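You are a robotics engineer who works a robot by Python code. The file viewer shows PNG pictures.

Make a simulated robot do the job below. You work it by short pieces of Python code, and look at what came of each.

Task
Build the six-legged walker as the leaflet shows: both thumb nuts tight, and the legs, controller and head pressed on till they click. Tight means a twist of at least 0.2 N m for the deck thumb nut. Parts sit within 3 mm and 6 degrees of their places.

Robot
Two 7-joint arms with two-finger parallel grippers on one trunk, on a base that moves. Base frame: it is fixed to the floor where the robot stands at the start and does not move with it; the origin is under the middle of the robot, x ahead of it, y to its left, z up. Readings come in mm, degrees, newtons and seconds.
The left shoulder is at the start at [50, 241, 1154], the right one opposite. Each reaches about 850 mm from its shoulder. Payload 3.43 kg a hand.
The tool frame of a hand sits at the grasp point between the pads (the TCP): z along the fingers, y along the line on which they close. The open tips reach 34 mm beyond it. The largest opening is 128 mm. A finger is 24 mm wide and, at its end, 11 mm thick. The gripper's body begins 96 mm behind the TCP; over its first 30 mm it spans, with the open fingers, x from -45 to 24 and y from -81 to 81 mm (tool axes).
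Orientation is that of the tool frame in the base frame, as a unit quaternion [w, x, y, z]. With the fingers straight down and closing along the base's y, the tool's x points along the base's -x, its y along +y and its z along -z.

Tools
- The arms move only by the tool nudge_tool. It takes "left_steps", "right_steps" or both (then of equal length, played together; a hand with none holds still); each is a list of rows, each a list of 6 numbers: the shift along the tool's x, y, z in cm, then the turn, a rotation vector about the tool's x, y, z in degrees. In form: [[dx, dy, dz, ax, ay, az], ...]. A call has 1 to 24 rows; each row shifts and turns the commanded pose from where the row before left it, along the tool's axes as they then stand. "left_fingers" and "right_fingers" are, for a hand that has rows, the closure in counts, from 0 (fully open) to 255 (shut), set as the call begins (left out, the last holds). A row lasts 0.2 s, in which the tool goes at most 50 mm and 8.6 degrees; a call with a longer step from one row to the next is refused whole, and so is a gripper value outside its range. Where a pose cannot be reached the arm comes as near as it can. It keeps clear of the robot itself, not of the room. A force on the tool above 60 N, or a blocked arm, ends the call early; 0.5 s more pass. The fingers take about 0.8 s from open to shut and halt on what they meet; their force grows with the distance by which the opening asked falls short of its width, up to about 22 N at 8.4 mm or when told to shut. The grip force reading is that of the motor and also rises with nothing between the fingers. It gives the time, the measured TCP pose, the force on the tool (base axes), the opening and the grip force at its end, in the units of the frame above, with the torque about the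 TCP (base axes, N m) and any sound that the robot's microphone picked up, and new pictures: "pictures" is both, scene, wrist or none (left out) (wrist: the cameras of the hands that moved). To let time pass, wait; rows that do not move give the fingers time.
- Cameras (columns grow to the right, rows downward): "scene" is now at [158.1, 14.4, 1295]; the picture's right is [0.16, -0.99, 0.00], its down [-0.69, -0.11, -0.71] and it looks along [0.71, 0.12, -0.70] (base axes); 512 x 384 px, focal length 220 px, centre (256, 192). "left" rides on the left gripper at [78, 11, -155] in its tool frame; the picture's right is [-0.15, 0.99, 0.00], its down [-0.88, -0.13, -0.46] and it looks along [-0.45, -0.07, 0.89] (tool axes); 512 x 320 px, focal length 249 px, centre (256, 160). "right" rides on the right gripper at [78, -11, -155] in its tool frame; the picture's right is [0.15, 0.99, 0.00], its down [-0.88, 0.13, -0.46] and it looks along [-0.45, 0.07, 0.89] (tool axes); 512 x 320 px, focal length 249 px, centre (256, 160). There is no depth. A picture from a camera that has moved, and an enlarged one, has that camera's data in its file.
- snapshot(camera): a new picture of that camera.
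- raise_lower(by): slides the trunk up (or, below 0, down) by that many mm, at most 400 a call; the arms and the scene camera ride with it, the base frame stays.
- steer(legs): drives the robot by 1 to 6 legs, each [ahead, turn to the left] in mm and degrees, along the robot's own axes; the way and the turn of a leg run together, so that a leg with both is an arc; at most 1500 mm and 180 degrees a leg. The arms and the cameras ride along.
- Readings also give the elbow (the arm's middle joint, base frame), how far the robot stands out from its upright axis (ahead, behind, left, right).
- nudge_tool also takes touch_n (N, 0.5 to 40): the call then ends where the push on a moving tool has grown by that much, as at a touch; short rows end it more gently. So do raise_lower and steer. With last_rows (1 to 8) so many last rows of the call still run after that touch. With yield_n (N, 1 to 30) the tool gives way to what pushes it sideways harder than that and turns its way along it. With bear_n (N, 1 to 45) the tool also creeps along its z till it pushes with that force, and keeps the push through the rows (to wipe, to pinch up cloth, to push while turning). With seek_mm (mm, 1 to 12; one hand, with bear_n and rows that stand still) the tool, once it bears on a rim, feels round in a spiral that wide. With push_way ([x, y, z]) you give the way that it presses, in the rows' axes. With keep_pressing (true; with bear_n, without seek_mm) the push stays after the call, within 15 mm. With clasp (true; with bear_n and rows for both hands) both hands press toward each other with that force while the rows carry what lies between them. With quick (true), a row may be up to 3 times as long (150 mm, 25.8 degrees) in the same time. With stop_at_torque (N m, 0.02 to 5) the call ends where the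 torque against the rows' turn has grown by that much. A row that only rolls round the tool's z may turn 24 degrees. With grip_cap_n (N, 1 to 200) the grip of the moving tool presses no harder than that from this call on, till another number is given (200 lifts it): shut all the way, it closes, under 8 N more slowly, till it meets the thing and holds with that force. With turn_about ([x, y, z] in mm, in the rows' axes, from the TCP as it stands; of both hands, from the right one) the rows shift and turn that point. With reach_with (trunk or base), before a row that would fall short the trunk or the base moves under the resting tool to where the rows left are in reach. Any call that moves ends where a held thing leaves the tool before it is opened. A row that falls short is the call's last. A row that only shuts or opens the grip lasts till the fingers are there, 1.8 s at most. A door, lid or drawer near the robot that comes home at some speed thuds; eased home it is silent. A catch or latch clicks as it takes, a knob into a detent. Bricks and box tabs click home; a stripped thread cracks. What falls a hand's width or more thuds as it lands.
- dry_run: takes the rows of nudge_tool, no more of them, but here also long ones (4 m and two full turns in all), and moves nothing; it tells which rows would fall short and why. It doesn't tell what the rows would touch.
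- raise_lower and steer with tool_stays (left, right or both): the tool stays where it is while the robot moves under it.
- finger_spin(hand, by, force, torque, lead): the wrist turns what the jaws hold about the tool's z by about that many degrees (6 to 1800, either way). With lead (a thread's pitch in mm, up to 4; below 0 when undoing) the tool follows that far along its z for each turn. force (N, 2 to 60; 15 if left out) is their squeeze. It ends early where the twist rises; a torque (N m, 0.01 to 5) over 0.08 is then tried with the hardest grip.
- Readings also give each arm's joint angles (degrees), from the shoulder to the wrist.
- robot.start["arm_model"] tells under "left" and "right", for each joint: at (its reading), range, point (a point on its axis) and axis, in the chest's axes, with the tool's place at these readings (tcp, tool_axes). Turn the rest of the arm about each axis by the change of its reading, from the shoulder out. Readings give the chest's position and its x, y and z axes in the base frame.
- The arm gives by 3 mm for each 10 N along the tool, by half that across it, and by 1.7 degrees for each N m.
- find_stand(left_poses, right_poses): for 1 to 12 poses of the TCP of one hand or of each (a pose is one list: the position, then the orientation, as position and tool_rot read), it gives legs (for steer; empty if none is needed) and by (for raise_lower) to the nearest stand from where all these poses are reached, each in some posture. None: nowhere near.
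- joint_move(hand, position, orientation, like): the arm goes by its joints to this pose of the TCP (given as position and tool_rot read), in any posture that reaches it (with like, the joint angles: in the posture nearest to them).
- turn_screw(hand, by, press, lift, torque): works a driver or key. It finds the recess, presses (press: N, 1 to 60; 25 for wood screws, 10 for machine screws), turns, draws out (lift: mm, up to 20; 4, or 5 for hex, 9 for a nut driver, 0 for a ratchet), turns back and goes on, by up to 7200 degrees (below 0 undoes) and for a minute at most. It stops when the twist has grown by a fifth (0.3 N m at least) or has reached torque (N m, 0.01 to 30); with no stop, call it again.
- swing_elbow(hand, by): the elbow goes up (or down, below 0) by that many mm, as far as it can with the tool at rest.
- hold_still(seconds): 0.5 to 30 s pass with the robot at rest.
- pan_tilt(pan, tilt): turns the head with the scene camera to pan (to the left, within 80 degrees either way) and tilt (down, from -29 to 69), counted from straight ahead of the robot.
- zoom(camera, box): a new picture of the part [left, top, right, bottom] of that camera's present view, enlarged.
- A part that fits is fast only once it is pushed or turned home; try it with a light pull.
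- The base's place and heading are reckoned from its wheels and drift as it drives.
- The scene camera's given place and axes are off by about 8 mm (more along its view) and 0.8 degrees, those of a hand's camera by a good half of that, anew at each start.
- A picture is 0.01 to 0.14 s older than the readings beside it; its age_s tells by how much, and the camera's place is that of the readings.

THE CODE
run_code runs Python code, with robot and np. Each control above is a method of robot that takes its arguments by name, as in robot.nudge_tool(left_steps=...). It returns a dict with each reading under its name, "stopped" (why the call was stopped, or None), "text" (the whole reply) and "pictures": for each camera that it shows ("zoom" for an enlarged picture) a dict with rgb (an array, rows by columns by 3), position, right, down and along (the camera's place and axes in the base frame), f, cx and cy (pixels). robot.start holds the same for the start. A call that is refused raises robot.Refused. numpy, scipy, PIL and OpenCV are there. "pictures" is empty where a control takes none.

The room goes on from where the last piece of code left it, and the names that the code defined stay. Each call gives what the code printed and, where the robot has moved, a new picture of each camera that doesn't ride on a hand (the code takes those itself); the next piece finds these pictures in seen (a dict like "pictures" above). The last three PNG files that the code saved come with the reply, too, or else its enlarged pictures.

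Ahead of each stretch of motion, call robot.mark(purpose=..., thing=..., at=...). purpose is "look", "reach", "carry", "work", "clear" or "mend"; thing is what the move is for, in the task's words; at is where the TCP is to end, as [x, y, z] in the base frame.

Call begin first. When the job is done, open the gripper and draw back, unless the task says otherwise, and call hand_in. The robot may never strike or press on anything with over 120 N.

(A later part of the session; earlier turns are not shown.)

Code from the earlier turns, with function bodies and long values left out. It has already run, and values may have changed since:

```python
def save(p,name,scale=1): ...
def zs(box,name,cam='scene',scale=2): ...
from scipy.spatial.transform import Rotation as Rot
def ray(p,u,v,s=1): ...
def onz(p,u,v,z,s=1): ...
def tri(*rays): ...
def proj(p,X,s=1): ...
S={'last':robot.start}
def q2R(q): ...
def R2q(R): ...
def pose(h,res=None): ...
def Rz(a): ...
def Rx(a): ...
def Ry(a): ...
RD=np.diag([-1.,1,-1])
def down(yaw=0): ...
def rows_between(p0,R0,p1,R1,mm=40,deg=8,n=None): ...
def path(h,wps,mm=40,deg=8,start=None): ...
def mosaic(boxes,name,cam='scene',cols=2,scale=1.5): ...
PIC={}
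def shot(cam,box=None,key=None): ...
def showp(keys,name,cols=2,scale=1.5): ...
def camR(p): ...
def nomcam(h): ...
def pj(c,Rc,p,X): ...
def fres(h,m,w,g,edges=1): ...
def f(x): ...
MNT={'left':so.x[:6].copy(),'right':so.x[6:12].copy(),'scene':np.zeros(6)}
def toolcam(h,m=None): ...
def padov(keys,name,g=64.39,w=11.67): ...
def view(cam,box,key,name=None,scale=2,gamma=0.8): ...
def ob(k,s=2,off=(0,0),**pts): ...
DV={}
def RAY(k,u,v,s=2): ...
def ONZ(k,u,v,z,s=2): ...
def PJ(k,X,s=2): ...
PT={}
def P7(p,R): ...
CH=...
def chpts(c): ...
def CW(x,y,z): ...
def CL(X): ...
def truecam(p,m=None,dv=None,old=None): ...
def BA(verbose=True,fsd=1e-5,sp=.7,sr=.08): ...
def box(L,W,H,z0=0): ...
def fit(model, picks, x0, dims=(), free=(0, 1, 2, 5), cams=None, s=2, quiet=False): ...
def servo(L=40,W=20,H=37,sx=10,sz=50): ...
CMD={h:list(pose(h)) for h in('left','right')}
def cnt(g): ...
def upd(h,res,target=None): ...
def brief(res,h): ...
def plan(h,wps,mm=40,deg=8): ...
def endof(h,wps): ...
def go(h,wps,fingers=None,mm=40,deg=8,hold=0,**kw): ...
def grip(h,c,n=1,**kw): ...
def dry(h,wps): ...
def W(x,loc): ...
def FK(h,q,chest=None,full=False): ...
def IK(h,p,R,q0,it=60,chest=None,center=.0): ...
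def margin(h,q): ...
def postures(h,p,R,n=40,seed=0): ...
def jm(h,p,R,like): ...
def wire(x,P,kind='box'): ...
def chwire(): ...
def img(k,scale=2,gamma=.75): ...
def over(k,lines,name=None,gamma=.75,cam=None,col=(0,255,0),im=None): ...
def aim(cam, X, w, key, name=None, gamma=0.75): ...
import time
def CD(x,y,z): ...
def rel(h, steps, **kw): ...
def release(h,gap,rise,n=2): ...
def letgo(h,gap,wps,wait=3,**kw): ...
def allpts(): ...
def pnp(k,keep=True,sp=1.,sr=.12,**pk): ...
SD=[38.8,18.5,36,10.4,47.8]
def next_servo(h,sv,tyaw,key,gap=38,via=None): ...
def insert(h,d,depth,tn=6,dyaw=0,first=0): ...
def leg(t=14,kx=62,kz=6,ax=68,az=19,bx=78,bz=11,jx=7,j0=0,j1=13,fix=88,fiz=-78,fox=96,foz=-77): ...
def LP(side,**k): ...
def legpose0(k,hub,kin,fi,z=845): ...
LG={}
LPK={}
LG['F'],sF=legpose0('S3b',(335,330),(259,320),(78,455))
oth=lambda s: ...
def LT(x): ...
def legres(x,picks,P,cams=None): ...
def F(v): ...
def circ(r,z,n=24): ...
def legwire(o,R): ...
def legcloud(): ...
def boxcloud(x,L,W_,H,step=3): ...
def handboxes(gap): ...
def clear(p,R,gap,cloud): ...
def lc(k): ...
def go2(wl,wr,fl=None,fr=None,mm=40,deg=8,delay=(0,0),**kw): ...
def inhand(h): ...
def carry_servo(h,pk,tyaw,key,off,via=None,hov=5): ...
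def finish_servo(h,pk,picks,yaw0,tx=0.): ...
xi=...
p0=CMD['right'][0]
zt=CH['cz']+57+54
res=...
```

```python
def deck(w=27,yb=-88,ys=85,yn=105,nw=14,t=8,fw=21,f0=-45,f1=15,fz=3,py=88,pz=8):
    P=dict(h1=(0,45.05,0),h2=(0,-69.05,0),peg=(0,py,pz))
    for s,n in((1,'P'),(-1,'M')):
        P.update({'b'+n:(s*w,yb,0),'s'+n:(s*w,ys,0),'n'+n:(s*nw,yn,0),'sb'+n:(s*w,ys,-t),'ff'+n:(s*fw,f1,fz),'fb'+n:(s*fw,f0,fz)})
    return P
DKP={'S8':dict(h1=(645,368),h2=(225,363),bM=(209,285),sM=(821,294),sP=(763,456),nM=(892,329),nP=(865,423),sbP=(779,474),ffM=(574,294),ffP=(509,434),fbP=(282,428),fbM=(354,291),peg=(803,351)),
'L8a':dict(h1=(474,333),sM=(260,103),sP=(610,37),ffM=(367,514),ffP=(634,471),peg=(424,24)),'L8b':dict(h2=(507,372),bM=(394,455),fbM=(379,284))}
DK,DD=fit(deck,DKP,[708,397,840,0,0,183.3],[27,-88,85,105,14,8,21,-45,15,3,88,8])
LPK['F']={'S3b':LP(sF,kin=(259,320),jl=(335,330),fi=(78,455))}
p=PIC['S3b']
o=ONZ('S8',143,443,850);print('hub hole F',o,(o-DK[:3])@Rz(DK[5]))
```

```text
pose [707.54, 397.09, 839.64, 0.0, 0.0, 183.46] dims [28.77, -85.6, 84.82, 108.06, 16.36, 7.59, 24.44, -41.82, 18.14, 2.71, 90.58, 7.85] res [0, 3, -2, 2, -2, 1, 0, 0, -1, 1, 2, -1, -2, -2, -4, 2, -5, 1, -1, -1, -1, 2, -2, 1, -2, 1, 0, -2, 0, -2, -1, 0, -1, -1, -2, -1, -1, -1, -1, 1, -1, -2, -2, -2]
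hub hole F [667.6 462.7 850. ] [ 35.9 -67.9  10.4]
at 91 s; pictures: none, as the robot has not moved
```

```python
robot.mark(purpose='clear',thing='servo',at=(CMD['right'][0]+[0,0,50]).tolist())
res=grip('right',cnt(45))
g=W(DK,[0,-25,0]);g[2]=832+34;gR=down(DK[5]-90);p0=CMD['right'][0]
robot.mark(purpose='reach',thing='deck',at=g.tolist())
res=go2([(g+[0,0,30],gR,10),(g+[0,0,6],None,8)],[(p0+[0,0,50],None,26),(p0+[-10,-25,68],None),([530,-205,1010],down(CH['yaw']-90))],fl=cnt(72))
view('left',[130,20,390,215],'L9','a.png',gamma=1.1);aim('scene',CW(0,0,10),100,'S9','b.png');view('right',None,'R7','c.png');
```

```text
right t 91.5 p [629.2  58.2 937.8] yaw -86.5 z [0.004, 0.002, -1.0] F [-0.2, -1.1, -0.2] T [-0.01, -0.02, -0.01] gap 44.8 gf 0.1  
   q [100.9, 1.9, -99.4, 83.7, -78.3, 82.3, -13.3] cz 1152.8 ["right joints allow a turn about the tool's z of: [190.0, -160.0]"]
   err [ 1.   1.8 -1.2] [0.09, -0.24, -0.3]
left t 94.0 p [707.  423.8 870.8] yaw 93.2 z [0.004, 0.002, -1.0] F [0.2, 0.0, -0.3] T [-0.02, -0.02, -0.02] gap 72.1 gf 0.0  
   q [83.9, 61.1, -89.9, 80.5, 87.8, -84.2, 112.6] cz 1155.4 ["left joints allow a turn about the tool's z of: [280.0, -60.0]", "right joints allow a turn about the tool's z of: [210.0, -150.0]"]
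   err [ 1.5  1.2 -2.1] [0.09, -0.24, 0.14]
right t 94.0 p [ 531.5 -203.8 1007.9] yaw -86.4 z [0.004, 0.002, -1.0] F [0.4, -0.5, 0.3] T [-0.01, 0.0, -0.01] gap 44.8 gf 0.1  
   q [110.5, 56.2, -92.6, 129.9, -72.2, 93.6, -19.4] cz 1155.4 ["left joints allow a turn about the tool's z of: [280.0, -60.0]", "right joints allow a turn about the tool's z of: [210.0, -150.0]"]
at 94 s; pictures: scene, a.png, b.png, c.png
```

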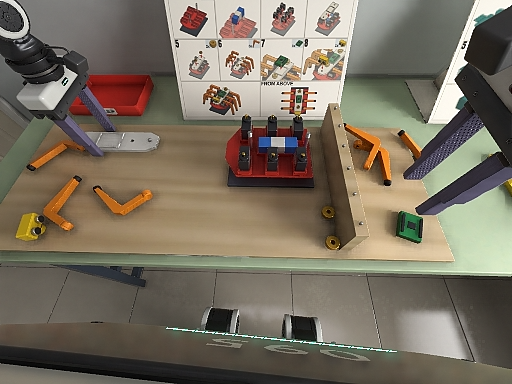

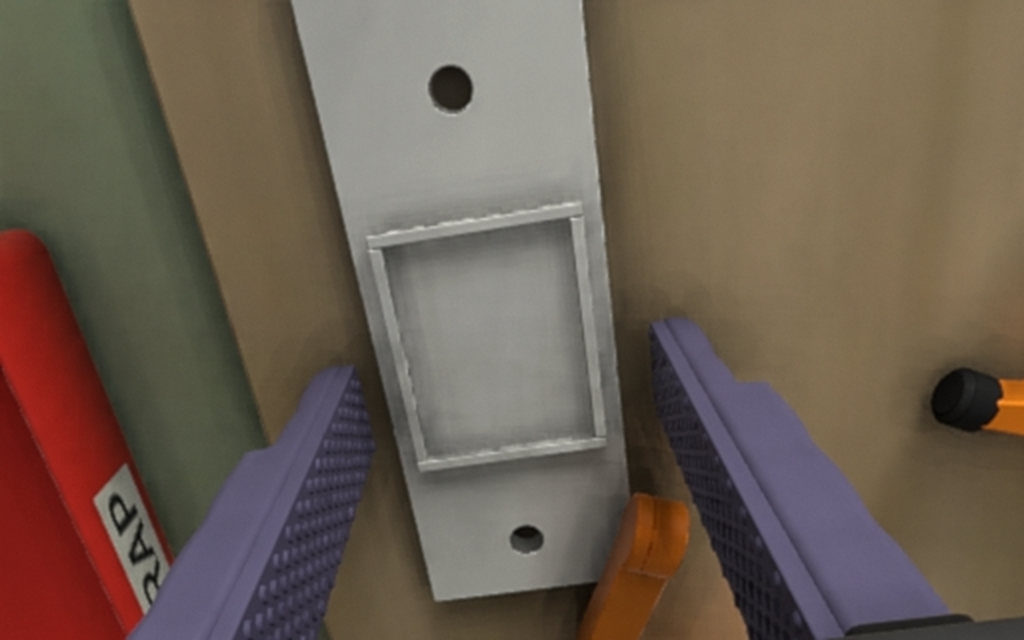

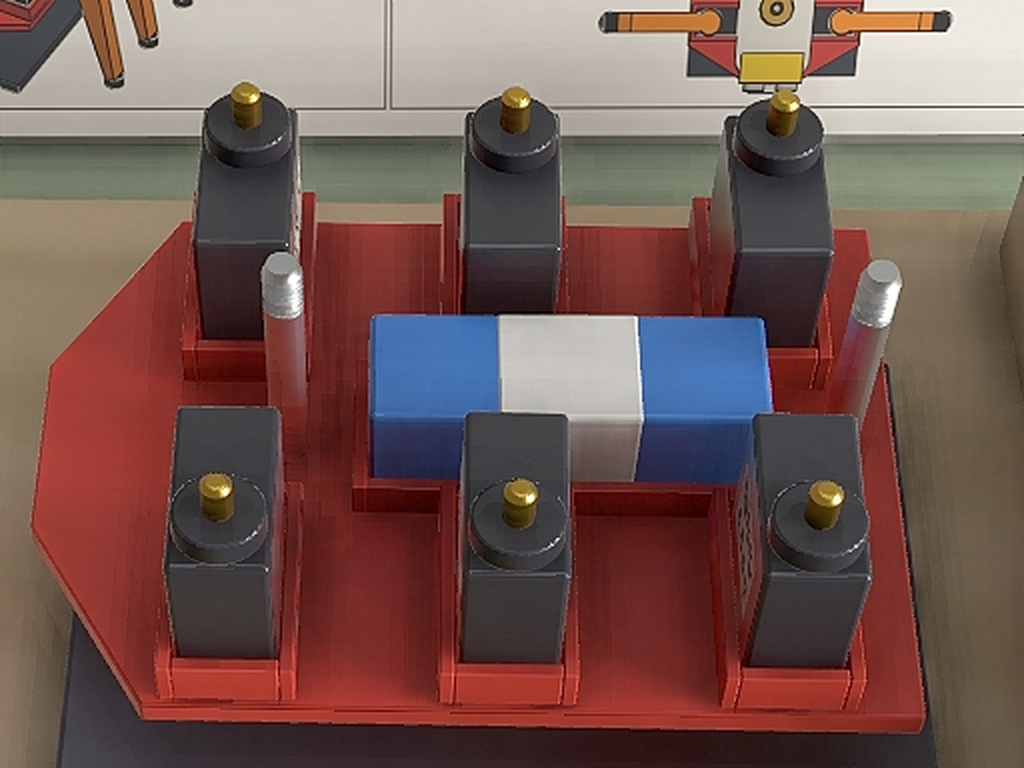

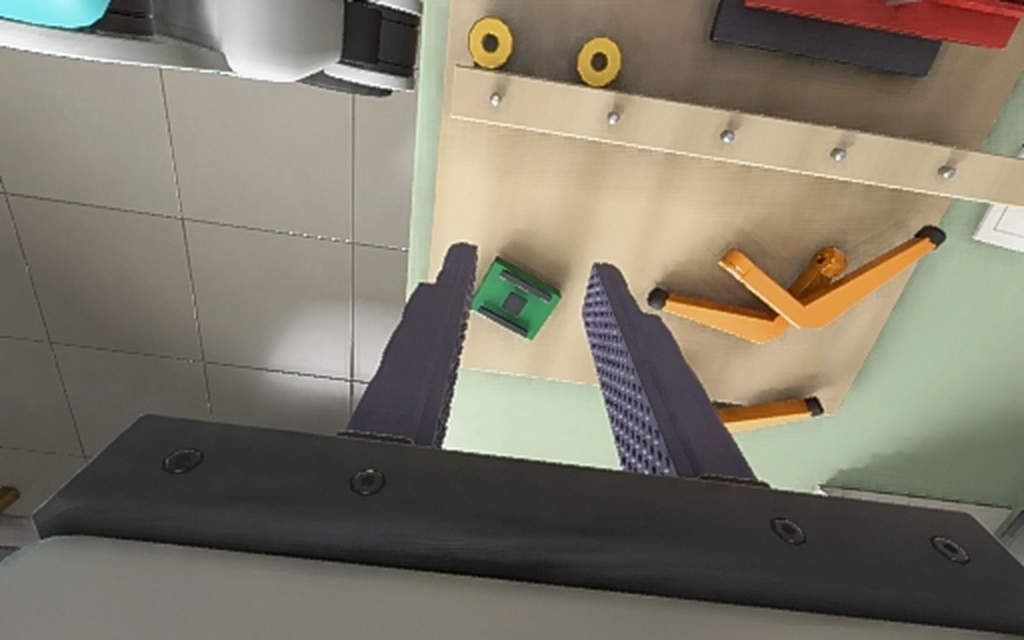

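```python
ob('R7',peg1=(495,100),peg2=(613,119),peg3=(727,137),peg4=(838,155),peg5=(947,173),nut1=(599,61),nut2=(491,43))
xi,_=fit(lambda:deck(*DD),{'L9':dict(h1=(451,89),h2=(527,539),bM=(436,601),ffM=(367,237),ffP=(583,203),fbM=(420,473),fbP=(607,446))},[25,0,32,180,0,90],free=(0,1,2,5),cams=inhand('left'))
h='left';p0,R0_=CMD[h];d=R0_@np.array([0,xi[1],0])
rows=plan(h,[(p0+d+[0,0,-2],None,3),(p0+d+[0,0,-9],None,1.5)])+[[0,0,-.07,0,0,0]]
res=robot.nudge_tool(left_steps=rows,touch_n=2.5,last_rows=1);upd(h,res);brief(res,h)
```

```text
pose [24.88, -1.31, 31.12, 180.0, 0.0, 89.83] dims [] res [1, 0, 0, 1, 0, 1, -1, 1, -1, 0, -1, -3, 1, -2]
left t 96.1 p [708.3 423.6 865.6] yaw 93.2 z [0.004, 0.002, -1.0] F [-0.3, 0.3, 0.9] T [-0.02, 0.0, 0.04] gap 72.1 gf 0.1  
   q [83.5, 60.7, -89.8, 79.9, 87.6, -83.9, 112.4] cz 1155.3 ["left joints allow a turn about the tool's z of: [280.0, -60.0]", 'a touch in row 6; it went on from row 7']
at 96 s; pictures: scene
```

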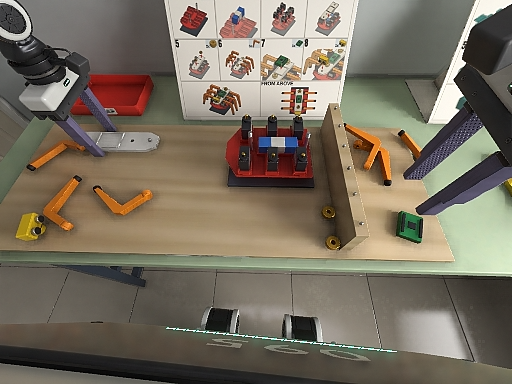

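```python
res=grip('left',255)
robot.mark(purpose='carry',thing='deck',at=CW(0,-25,59).tolist())
if 53<res['left_finger_gap']<61:
    res=rel('left',[([5,-2,1],3),([14,-6,0.5],4),([0,-5,40],14)])
view('left',[130,20,390,215],'L10','a.png',gamma=1.1);aim('scene',[680,450,840],130,'t','b.png');
```

```text
left t 97.2 p [708.3 423.6 865.7] yaw 93.2 z [0.004, 0.002, -1.0] F [-0.8, -1.4, -0.5] T [0.0, -0.01, 0.01] gap 57.3 gf 21.7  
   q [83.5, 60.7, -89.8, 79.9, 87.6, -83.9, 112.4] cz 1155.3 ["left joints allow a turn about the tool's z of: [280.0, -60.0]"]
   err [0.6 0.1 0.9] [0.0, 0.0, 0.0]
left t 99.4 p [727.9 410.7 908. ] yaw 93.2 z [0.004, 0.002, -1.0] F [0.0, 0.9, -0.9] T [0.05, -0.01, 0.0] gap 57.3 gf 22.5  
   q [87.2, 56.9, -87.3, 76.3, 88.2, -89.7, 112.5] cz 1155.3 ["left joints allow a turn about the tool's z of: [280.0, -60.0]"]
at 99 s; pictures: scene, a.png, b.png
```

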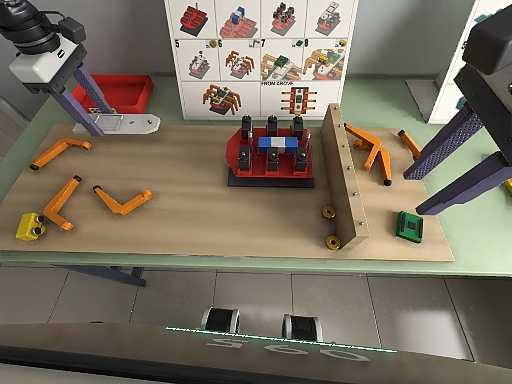

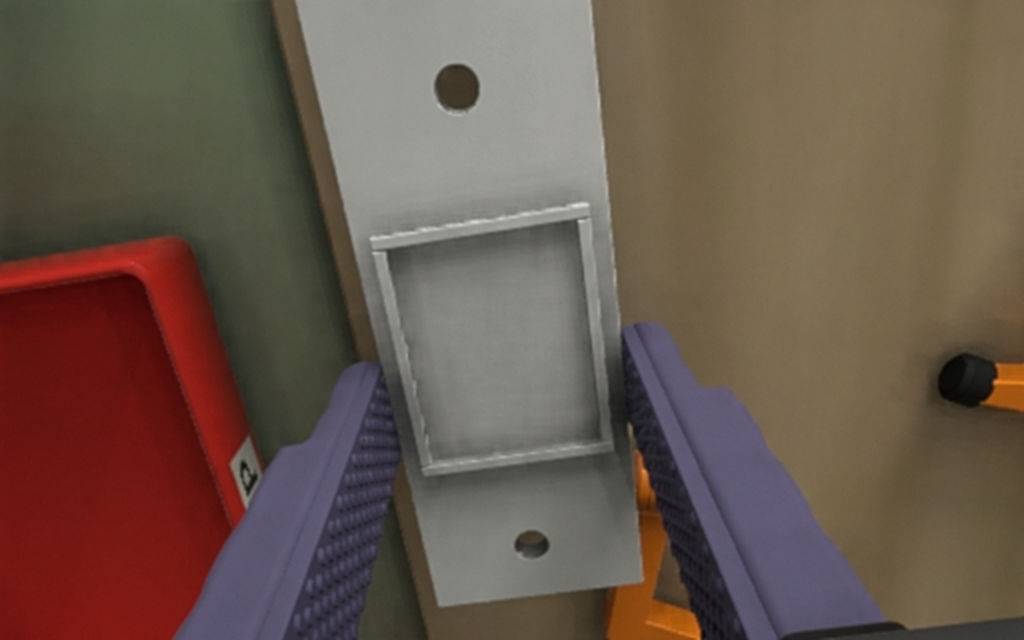

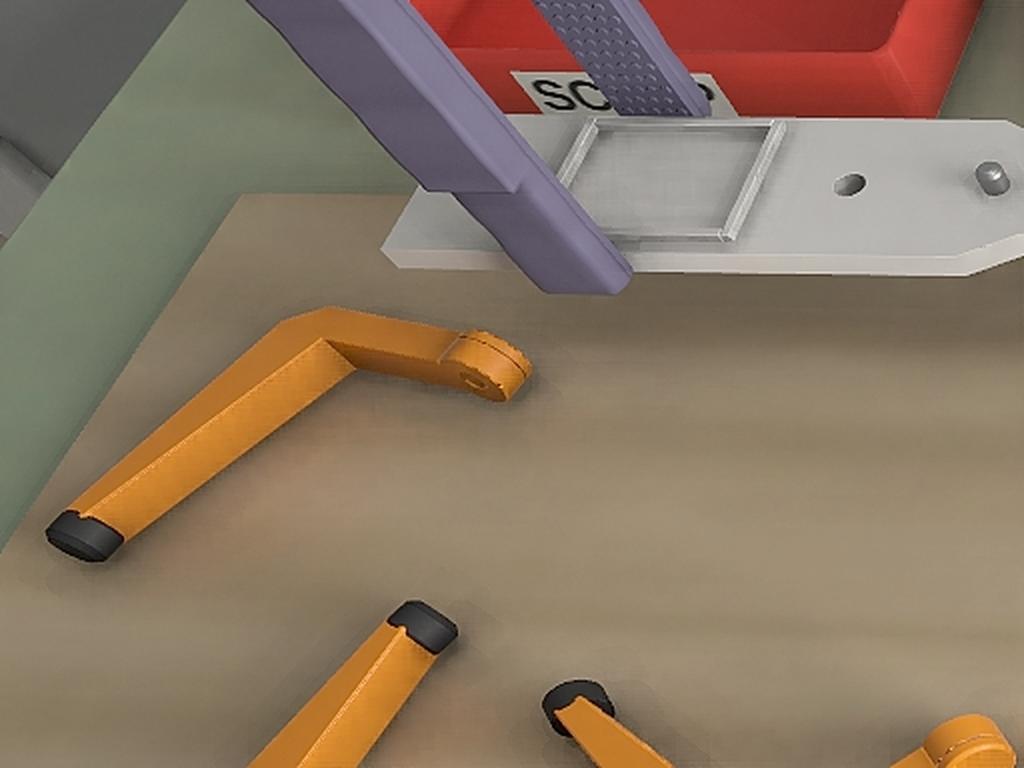

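```python
DKI,_=fit(lambda:deck(*DD),{'L10':dict(h1=(457,88),h2=(532,544),bM=(439,606),bP=(643,583),ffM=(370,238),ffP=(590,203),fbM=(423,476),fbP=(613,450))},[25,0,27,180,0,90],free=(0,1,2,3,4,5),cams=inhand('left'))
DKI,_=fit(lambda:deck(*DD),{'L10':dict(h1=(457,88),h2=(532,544),bM=(439,606),bP=(643,583),ffM=(370,238),ffP=(590,203),fbM=(423,476),fbP=(613,450))},[25,0,27,180,0,90],free=(0,1,2,5),cams=inhand('left'))
def E2R(x):return Rot.from_euler('xyz',x[3:],degrees=True).as_matrix()
tR=Rz(CH['yaw'])@E2R(DKI).T;tp=CW(0,0,55)-tR@DKI[:3];print(CL(tp),np.degrees(np.arctan2(-tR[0,1],tR[1,1])))
p0=CMD['left'][0]
w=[(p0+[-20,-30,55],down(80)),([680,220,995],down(0)),(np.r_[tp[:2]+[0,25],997],tR),(tp+[0,0,10],tR,15),(tp,None,8)]
res=go('left',w)
view('left',[150,15,370,215],'Dw','a.png',gamma=1.);aim('scene',CW(0,-10,30),110,'Ds','b.png',gamma=.9);
```

```text
pose [25.16, -0.04, 27.8, 180.12, 0.9, 89.91] dims [] res [0, 0, 0, 1, 0, 0, 0, 0, 0, 1, 0, 1, 0, -2, 1, -1]
pose [25.13, -0.03, 27.96, 180.0, 0.0, 89.94] dims [] res [1, 0, 0, 1, 0, 1, 0, -1, 0, 1, 0, 1, 0, -1, 1, -2]
[  0.  -25.1  83. ] -86.63816916546568
   err [ 1.6 -1.  -0.2] [-0.0, -0.0, 0.36]
left t 105.8 p [675.4 -20.  974.2] yaw -86.3 z [0.0, 0.0, -1.0] F [-0.3, 0.7, -1.2] T [-0.04, 0.02, 0.02] gap 57.3 gf 22.1  
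   q [93.1, 6.2, -84.0, 77.3, 91.7, -96.9, -15.1] cz 1155.5 ["left joints allow a turn about the tool's z of: [150.0, -190.0]"]
at 106 s; pictures: scene, a.png, b.png
```

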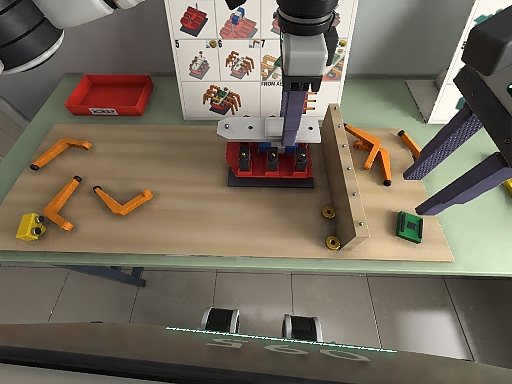

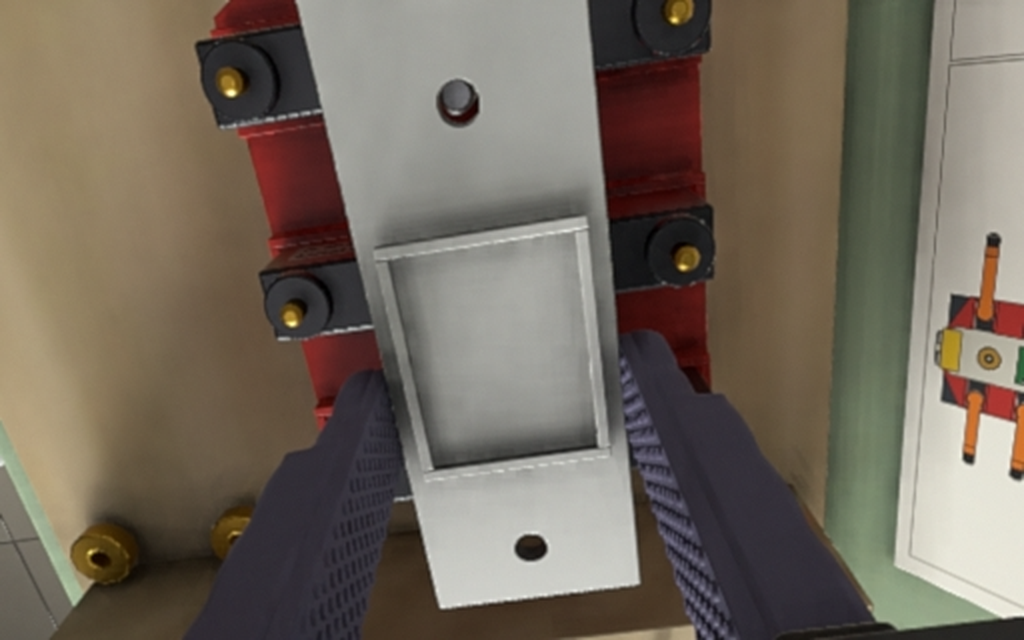

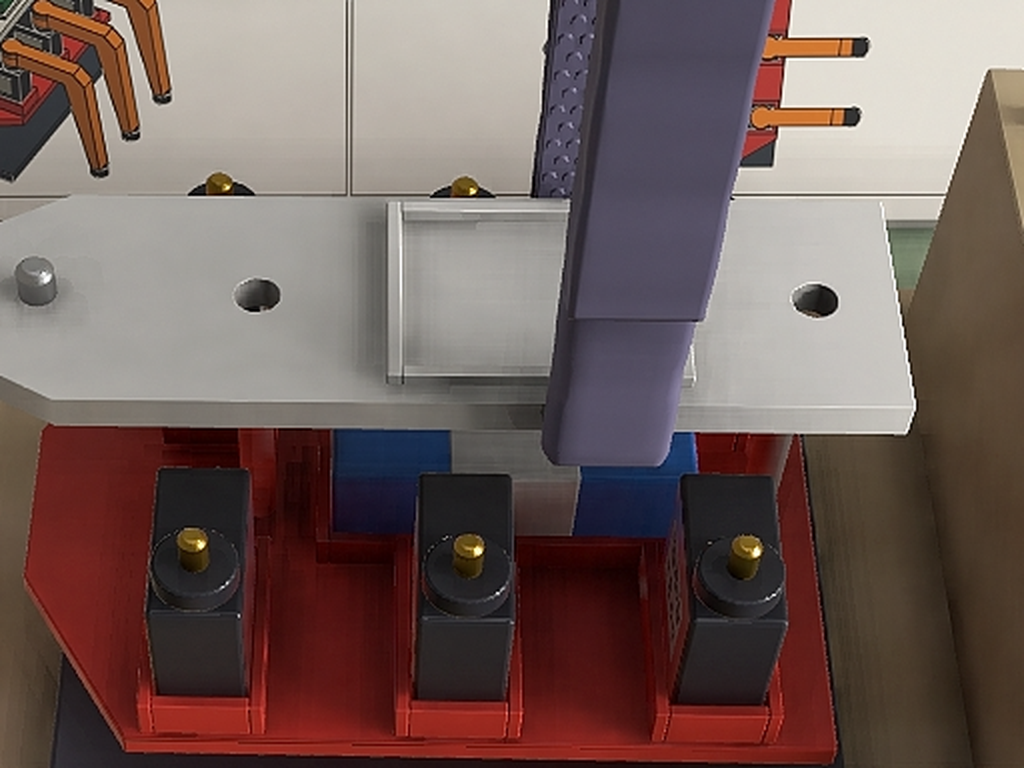

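```python
ob('S9',sF1=(245,90),sF2=(516,95),sF3=(785,97),sN1=(215,483),sN2=(521,488),sN3=(828,490),st1=(281,263),st2=(882,271),pNR=(926,717),pFR=(866,230),pNL=(141,708),pFL=(183,222),pnN=(30,527),pnF=(51,367),N1a=(155,667),N1b=(296,669),N2a=(438,670),N2b=(578,672),N3a=(726,676),N3b=(867,678),F1c=(315,193),F2d=(444,195),F3d=(693,198))
ob('Dw',sN1=(229,82),sN2=(291,317),sF1=(680,10),sF2=(687,260),st1=(457,95),nut2=(98,559))
ob('Ds',sN1=(191,537),sN2=(469,544),sN3=(748,545),sF1=(219,180),sF2=(465,184),pNR=(837,749),pNL=(125,740),pnN=(24,576),N1a=(137,704),N1b=(265,706),N2a=(395,708),N2b=(523,710),N3a=(655,712),N3b=(784,714))
ob('F2w',sF3=(106,517));ob('F1w',sF2=(99,521));ob('N2w',sN3=(61,276))
t=time.time()
from scipy.sparse import lil_matrix
BA(verbose=False);print(time.time()-t,MNT,{k:round(v,2) for k,v in CH.items()})
print({n:CL(PT[n]).round(1).tolist() for n in['sF1','sF2','sF3','sN1','sN2','sN3']});print(DV[PIC['Dw']['view']],PJ('Dw',CW(0,CH['sy1'],CH['sz'])))
x,_=fit(lambda:deck(*DD),{'Dw':dict(h1=(458,103),h2=(531,547),bM=(441,609),bP=(640,584),ffM=(375,249),ffP=(587,216),fbM=(427,480),fbP=(610,456)),'Ds':dict(h1=(257,295),h2=(815,300),bM=(916,408),bP=(883,203),sM=(53,399),sP=(73,196),ffM=(388,381),ffP=(387,202))},np.r_[CW(0,0,55),0,0,3.4]);print(CL(x[:3]),x[5]-CH['yaw'])
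print([CL(W(x,deck(*DD)[n])) for n in('h1','h2')],CH['sy1'],CH['sy2'])
```

```text
39.64414048194885 {'left': array([-0. , -1.3, -3.1, -0.1, -0.1,  0.2]), 'right': array([-3.3, -5.4,  1.3,  0.6, -0.7, -0.2]), 'scene': array([-1.2,  0.1, 26.9, -0.3, -0.5,  0.4])} {'cx': 672.25, 'cy': 5.85, 'cz': 892.63, 'yaw': 3.43, 'pitch': 54.94, 'xin': 17.83, 'xout': 64.0, 'hw': 13.39, 'bx': 17.07, 'by0': -55.27, 'by1': 30.93, 'bz': -1.9, 'sy1': 45.01, 'sy2': -68.97, 'sz': 42.62, 'pz': -10.83, 'px': 65.68, 'pyb': -81.7, 'pyn': 71.71, 'nx': 22.03, 'ny': 97.86}
{'sF1': [51.0, 54.5, 39.4], 'sF2': [50.4, -0.3, 39.4], 'sF3': [50.3, -54.8, 39.8], 'sN1': [-51.0, 55.1, 39.3], 'sN2': [-51.5, -0.1, 39.4], 'sN3': [-49.0, -55.6, 37.1]}
[ 0.2  1.2 -0.3  0.  -0.   0. ] [[456.9  95.1]]
pose [673.45, 4.49, 946.03, 0.0, 0.0, 3.8] dims [] res [1, 1, 0, 1, -1, -1, -2, -1, -1, 1, 0, 1, -2, -1, 1, -2, 0, 1, 1, 0, -1, -2, -3, -1, -1, 0, 2, 1, 0, -5, 2, 1]
[ 1.1 -1.4 53.4] 0.3688240764199593
[array([ 0.8, 43.6, 53.4]), array([  1.6, -70.5,  53.4])] 45.005291958633514 -68.96874829660825
at 106 s; pictures: none, as the robot has not moved
```

```python
res=insert('left',CD(-1.25,1.4,0),24,dyaw=-.35,tn=6)
view('left',[150,15,370,215],'Dw2','a.png',gamma=1.);aim('scene',CW(0,-10,30),110,'Ds2','b.png',gamma=.9);
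```

```text
left t 108.0 p [675.7 -18.9 954.6] yaw -86.8 z [-0.001, -0.001, -1.0] F [0.0, -0.2, -0.3] T [-0.04, 0.04, -0.02] gap 57.3 gf 21.9 STOP stopped in row 7 (left hand): the force on the tool changed by as much as was asked; the commanded pose now lies on the row's line, as far along as the tool got
   q [91.2, 6.9, -84.8, 78.5, 90.1, -95.4, -15.2] cz 1155.5 ["left joints allow a turn about the tool's z of: [150.0, -180.0]", "stopped in row 7 (left hand): the force on the tool changed by as much as was asked; the commanded pose now lies on the row's line, as far along as the tool got"]
moved [  1.3   0.4 -19.7] local [  2.  -24.9  62. ]
at 108 s; pictures: scene, a.png, b.png
```

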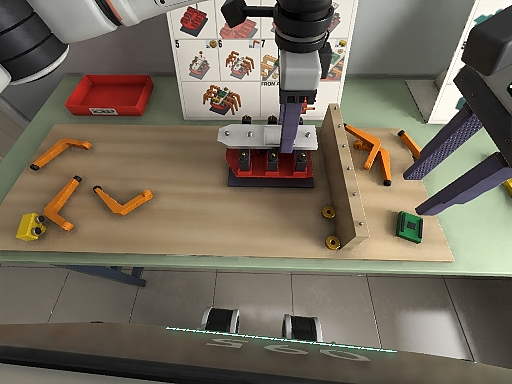

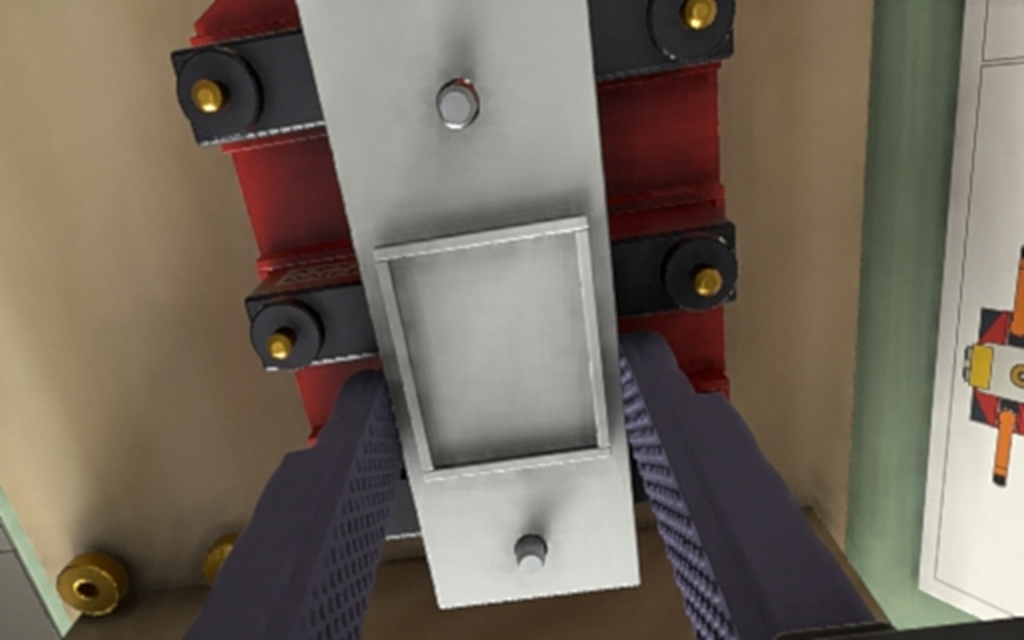

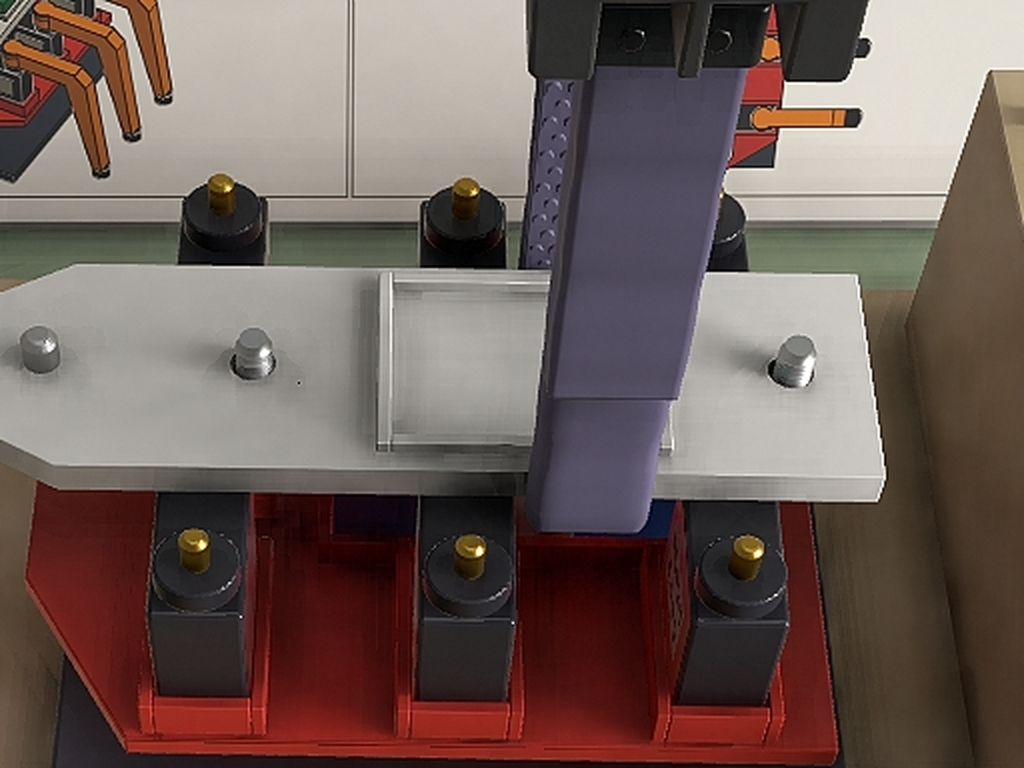

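```python
def leggrasp(o,R,sgn,gx=35,tip=7.0,vertical=True):
    n=R[:,1]*np.sign(R[2,1]);z=-n;y=sgn*R[:,2]
    c=o+R@np.array([gx,0,5.3])
    if vertical:z=np.array([0,0,-1.]);y=y-z*(y@z);y/=np.linalg.norm(y)
    return c+z*(tip-34),np.stack([np.cross(y,z),y,z],1)
HL=Rx(-90)@RD;HRr=Rx(90)@RD
q=np.array(S['last']['left_joint angles'])
for k in 'DE':
    p,R=leggrasp(*LT(LG[k]),-1);qq,e,el=IK('left',p,R,q,center=.1);print(k,p,qq,e)
    for t in np.linspace(0,1,7)[1:]:
        Rt=R@Rot.from_rotvec(Rot.from_matrix(R.T@HL).as_rotvec()*t).as_matrix();qq,e,el=IK('left',p+[0,0,80]+(np.array([530,137,1005])-p-[0,0,80])*t,Rt,qq,center=.1);print('   ',qq,round(e,1),el)
qq,e,el=IK('right',np.array([565,110,1035.]),down(0),S['last']['right_joint angles'],center=.1);print('recv',qq,e,el)
for k in 'BAC':
    p,R=leggrasp(*LT(LG[k]),1,vertical=False);q=np.array(S['last']['right_joint angles']);q[6]=100 if k!='C' else -20
    qq,e,el=IK('right',p,R,q,center=.1);print(k,p,qq,e)
    for t in np.linspace(0,1,7)[1:]:
        Rt=R@Rot.from_rotvec(Rot.from_matrix(R.T@HRr).as_rotvec()*t).as_matrix();qq,e,el=IK('right',p+[0,0,120]+(np.array([530,-67,1050])-p-[0,0,120])*t,Rt,qq,center=.1);print('   ',qq,round(e,1),el)
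aim('right',(PT['nut1']+PT['nut2'])/2,110,'R7n','a.png');
```

```text
D [538.7 287.7 867. ] [ 77.4  72.1 -87.2 129.6  81.2 -85.4  13.2] 0.0020229350642766153
    [ 85.7  75.1 -79.  124.7 106.2 -88.5  11.5] 0.0 [ 349.8  535.6 1150.4]
    [ 77.7  77.5 -73.3 120.4 117.6 -81.8   9.1] 0.0 [ 335.9  539.7 1141.3]
    [ 64.8  79.5 -64.9 117.8 128.8 -74.6   5.9] 0.0 [ 322.   542.6 1130. ]
    [ 45.5  80.1 -51.8 116.9 140.2 -67.2   1.5] 0.0 [ 308.5  543.9 1114.8]
    [  9.5  71.  -18.1 117.6 142.8 -64.7   3.9] 0.0 [ 287.4  532.1 1051.7]
    [ -4.7  38.4   4.9 119.3 126.4 -75.8  21.7] 0.0 [251.1 435.2 911.5]
E [496.7 430.3 866.7] [ 66.4  98.3 -79.3 125.7  85.3 -77.8 -84.4] 0.0012366606468589532
    [  73.4   87.8  -67.6  116.1  108.3 -101.3  -67.6] 0.0 [ 282.1  550.2 1152.7]
    [  76.    81.1  -73.   107.5  122.2 -101.6  -52.6] 0.0 [ 317.4  544.4 1143.4]
    [ 68.9  77.8 -70.6 102.9 135.2 -96.8 -39.4] 0.0 [ 331.5  540.2 1130. ]
    [ 50.   76.4 -56.4 103.6 145.6 -87.9 -26.8] 0.0 [ 326.5  538.4 1105. ]
    [ 14.6  68.5 -22.1 109.5 146.7 -77.4  -9.4] 0.0 [ 299.3  526.9 1042.2]
    [ -4.8  39.3   4.5 119.3 127.  -75.1  21.1] 0.0 [251.  438.6 914.3]
recv [114.7  -6.1 -94.6  82.4 -64.6  86.5 -93.3] 0.002791576720181905 [ 529.8 -188.4 1280.6]
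B [ 706.5 -225.6  872. ] [  91.3   41.9 -102.   103.7 -108.8   82.2   90.8] 0.001282038240254906
    [ 111.    34.5 -106.    87.6  -69.5   95.1   96.2] 0.0 [ 501.8 -400.8 1244.2]
    [ 108.7   32.7 -108.    76.9  -49.3   99.2  108.5] 0.0 [ 509.8 -392.6 1235.1]
    [ 103.4   37.6 -106.5   76.7  -33.    97.2  125.6] 0.0 [ 502.5 -415.3 1207.9]
    [  98.6   48.  -106.6   87.6  -18.7   84.3  141.6] 0.0 [ 471.1 -458.7 1181.5]
    [  95.5   60.7 -110.1  106.    -5.6   63.   151. ] 0.0 [ 418.8 -502.4 1163.4]
    [  87.9   73.  -110.4  127.8    9.8   36.6  150.4] 0.0 [ 359.  -532.2 1143.1]
A [ 695.7 -353.8  858.6] [ 79.7  61.5 -88.9  77.7 -71.6  77.9  56.4] 0.0008778601226527743
    [ 97.   57.6 -94.1  75.7 -54.9  96.8  81.8] 0.0 [ 432.8 -492.1 1175.1]
    [ 95.5  56.2 -96.2  76.5 -41.4  97.2 102. ] 0.0 [ 439.2 -487.8 1170.1]
    [ 91.2  58.6 -95.6  83.1 -29.3  91.2 122.1] 0.0 [ 429.5 -495.4 1155.9]
    [ 87.9  63.5 -97.4  95.  -17.8  78.  138.4] 0.0 [ 406.6 -509.9 1145.8]
    [  87.1   69.2 -102.9  110.5   -6.4   59.3  149.2] 0.0 [ 378.8 -524.1 1143.1]
    [  87.    73.1 -109.4  127.8    9.3   36.5  150.9] 0.0 [ 358.4 -532.4 1141.8]
C [ 731.9 -236.   864.9] [ 87.6  41.9 -96.1  84.5 -90.1  79.6 -33.1] 0.000660334841608356
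    [ 97.2  54.9 -87.3 105.4 -84.8  78.2 -38. ] 0.0 [ 444.  -483.2 1179.3]
    [ 88.1  66.3 -78.7 120.3 -86.7  63.5 -48.6] 0.0 [ 393.7 -517.1 1153.2]
    [ 76.1  75.7 -72.  129.4 -82.5  45.4 -67.7] 0.0 [ 344.7 -536.8 1137.2]
    [  61.4   80.8  -65.9  133.   -63.4   29.5 -103.7] 0.0 [ 314.3 -544.2 1128.8]
    [  20.3   72.2  -29.   131.9  -47.1   33.8 -139.7] 0.0 [ 303.5 -533.3 1062.5]
    [   5.1   32.3   -3.4  127.9  -65.2   68.4 -142.8] 0.0 [ 294.3 -405.6  894. ]
at 108 s; pictures: a.png
```

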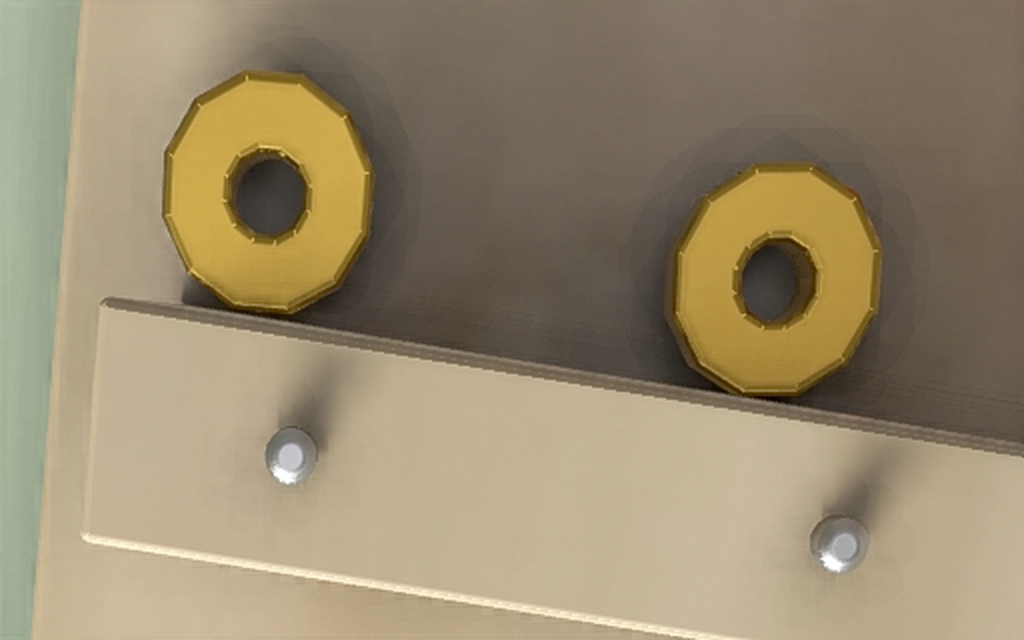

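```python
ob('R7n',nut2=(268,195),nut1=(777,280),peg1=(291,457),peg2=(845,545))
for n in('nut1','nut2','rTL','peg1','peg2'):print(n,PT[n],CL(PT[n]))
pnp('R7n',keep=False,nut2=(268,195),nut1=(777,280),peg1=(291,457),peg2=(845,545))
print('rack edge',[CL(ONZ('R7n',u,v,PT['peg1'][2]-5.5)) for u,v in[(110,298),(1020,443),(90,542),(700,638)]])
print('nut edge',[CL(ONZ('R7n',u,v,PT['nut1'][2])) for u,v in[(770,397),(785,164),(270,315),(275,71)]])
robot.mark(purpose='clear',thing='deck',at=(CMD['left'][0]+[0,0,40]).tolist())
res=grip('left',cnt(68))
gD,RDg=leggrasp(*LT(LG['D']),-1);p0=CMD['left'][0]
gn=PT['nut1']+CD(0,1.2,0);gn[2]=831.5+4.5+34
robot.mark(purpose='reach',thing='thumb nut',at=gn.tolist())
res=go2([(p0+[0,0,35],None,20),(p0+[-15,40,48],down(-82)),(gD+[0,0,95],RDg)],[(gn+[0,-5,112],down(CH['yaw']-90),20),(gn+[0,0,92],None,12)],delay=(0,6))
aim('right',PT['nut1']+[0,0,30],150,'R8','a.png');aim('scene',CW(0,-10,35),90,'S10','b.png',gamma=1);view('left',None,'L11','c.png');
```

```text
nut1 [ 553.6 -116.1  846.8] [-125.7 -114.6  -45.9]
nut2 [ 491.3 -119.6  846.7] [-188.1 -114.3  -45.9]
rTL [ 481.4 -134.3  915.5] [-198.8 -128.5   22.9]
peg1 [ 501.9 -143.6  921. ] [-179.  -139.    28.4]
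peg2 [ 555.7 -140.3  921.2] [-125.1 -139.    28.6]
R7n dv [-1.3, -0.64, -1.08, 0.05, 0.03, -0.08] res [1, -2, 1, 0, 1, 1, -5, 1]
rack edge [array([-198.4, -127.9,   22.9]), array([-108.9, -127.6,   22.9]), array([-198.2, -149.9,   22.9]), array([-136. , -149.8,   22.9])]
nut edge [array([-123.8, -127.3,  -45.9]), array([-127.6, -102.5,  -45.9]), array([-186.3, -127.3,  -45.9]), array([-189. , -101.8,  -45.9])]
left t 108.7 p [675.7 -18.8 954.5] yaw -86.8 z [-0.001, -0.001, -1.0] F [0.2, -0.2, 0.2] T [0.0, 0.02, 0.02] gap 67.3 gf 0.0  
   q [91.1, 6.9, -84.8, 78.5, 90.2, -95.4, -15.2] cz 1155.5 ["left joints allow a turn about the tool's z of: [150.0, -180.0]"]
   err [-1.1 -0.6  2. ] [-0.24, -0.27, 0.02]
left t 111.7 p [537.6 287.1 964. ] yaw -44.6 z [0.005, -0.004, -1.0] F [0.0, 0.1, 0.6] T [-0.01, 0.01, -0.02] gap 67.3 gf 0.0  
   q [88.7, 72.5, -78.9, 130.5, 95.9, -97.5, 13.7] cz 1154.5 ["left joints allow a turn about the tool's z of: [180.0, -150.0]", "right joints allow a turn about the tool's z of: [210.0, -160.0]"]
   err [-0.3 -0.8 -2.1] [-0.25, 0.07, 0.05]
right t 111.7 p [ 553.3 -115.7  959.9] yaw -86.5 z [-0.001, -0.004, -1.0] F [-0.5, -0.4, -0.2] T [0.0, 0.0, -0.02] gap 44.8 gf 0.0  
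   q [104.0, 36.7, -96.5, 122.3, -79.5, 85.9, -8.8] cz 1154.5 ["left joints allow a turn about the tool's z of: [180.0, -150.0]", "right joints allow a turn about the tool's z of: [210.0, -160.0]"]
at 112 s; pictures: scene, a.png, b.png, c.png
```

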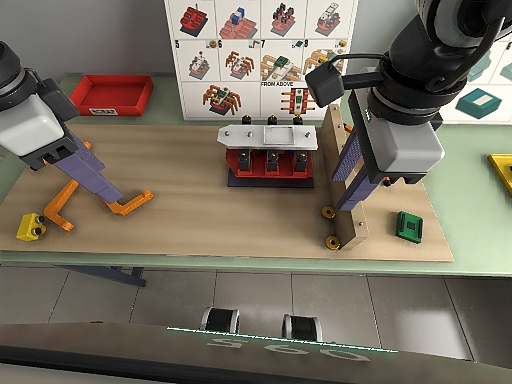

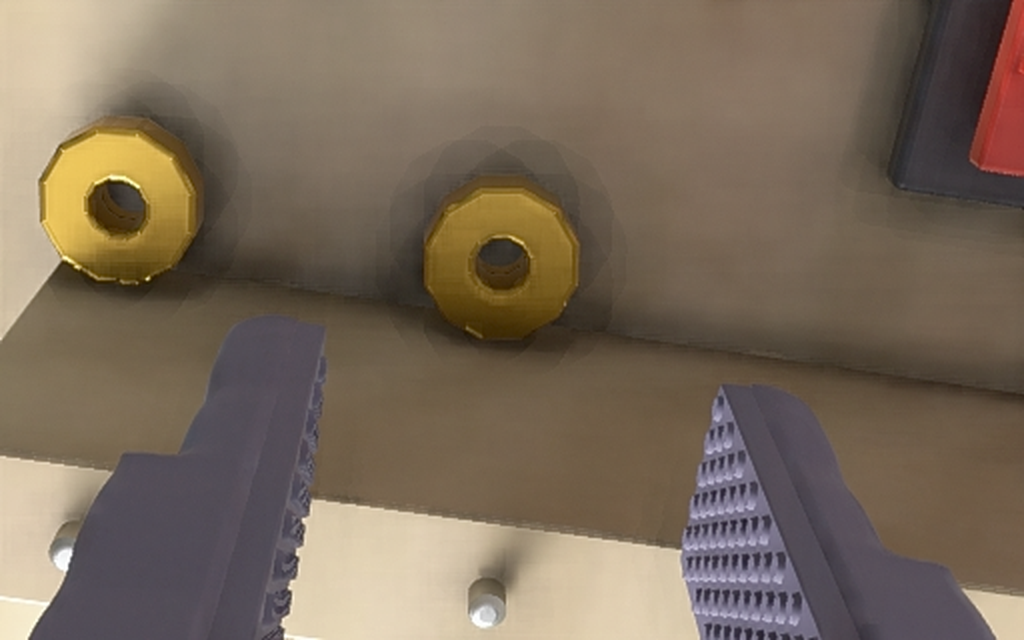

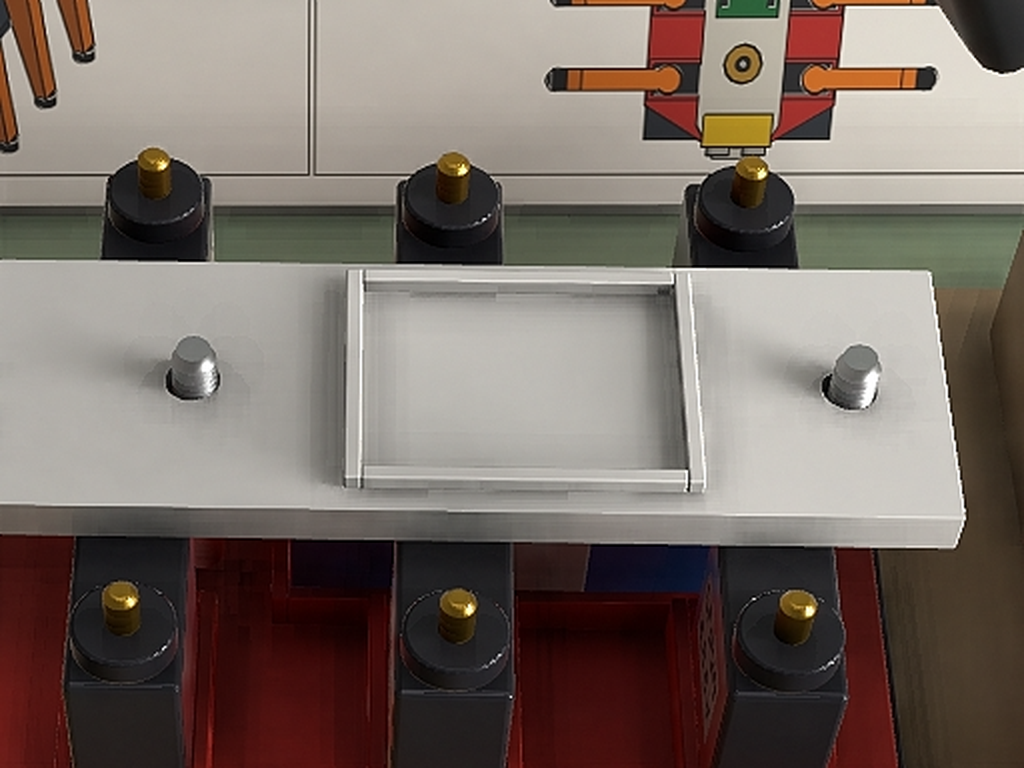

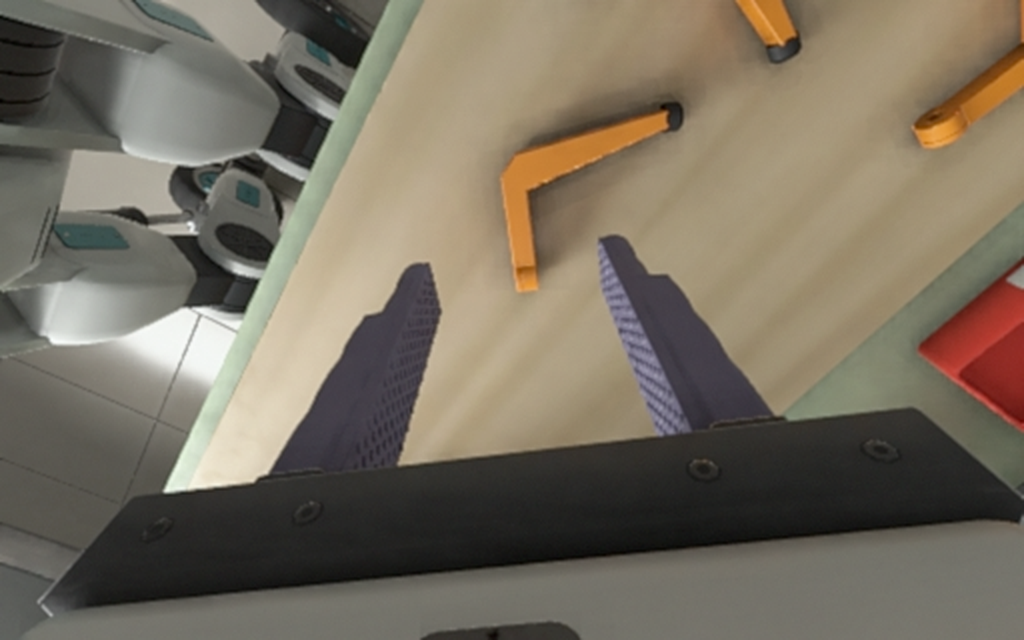

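```python
def vistcp(k):
    p=PIC[k];c,Rc=truecam(p);ct,Rt=toolcam(p['cam']);R=Rc@Rt.T;return c-R@ct,R
pnp('R8',sp=1.5,nut1=(501,264),nut2=(117,207),peg2=(486,607),baseNR=(897,187),pNR=(970,163))
ob('S10',sF1=(153,156),sF2=(453,161),sF3=(752,166),sN1=(120,592),sN2=(459,598),sN3=(799,600),st1=(193,349),st2=(860,357))
p,R=vistcp('R8');print('vis',p,CL(p),np.round(R[:,2],4).tolist(),'read',pose('right')[0],'cmd',CMD['right'][0])
print('nut in tool',(PT['nut1']-p)@R,'rack edge',[(ONZ('R8',u,v,PT['peg1'][2]-5.5)-p)@R for u,v in[(320,499),(680,549)]])
view('right',[215,125,345,205],'t');c,Rc=toolcam('right');g2=44.8/2+.4
over('t',[[[12,s*g2,-30],[12,s*g2,34],[-12,s*g2,34],[-12,s*g2,-30]] for s in(1,-1)],'a.png',cam=(c,Rc));
```

```text
R8 dv [0.86, 0.59, 1.55, 0.07, -0.05, -0.09] res [0, 0, 1, -1, -2, 0, -2, -2, 4, 4]
vis [ 553.1 -114.8  963. ] [-126.2 -113.3   70.4] [-0.0013, -0.0033, -1.0] read [ 553.3 -115.7  959.9] cmd [ 553.5 -115.2  961.2]
nut in tool [ -1.    0.6 116.2] rack edge [array([-16.1, -21.9,  47.6]), array([-16.1,  25.7,  47.5])]
at 112 s; pictures: a.png
```

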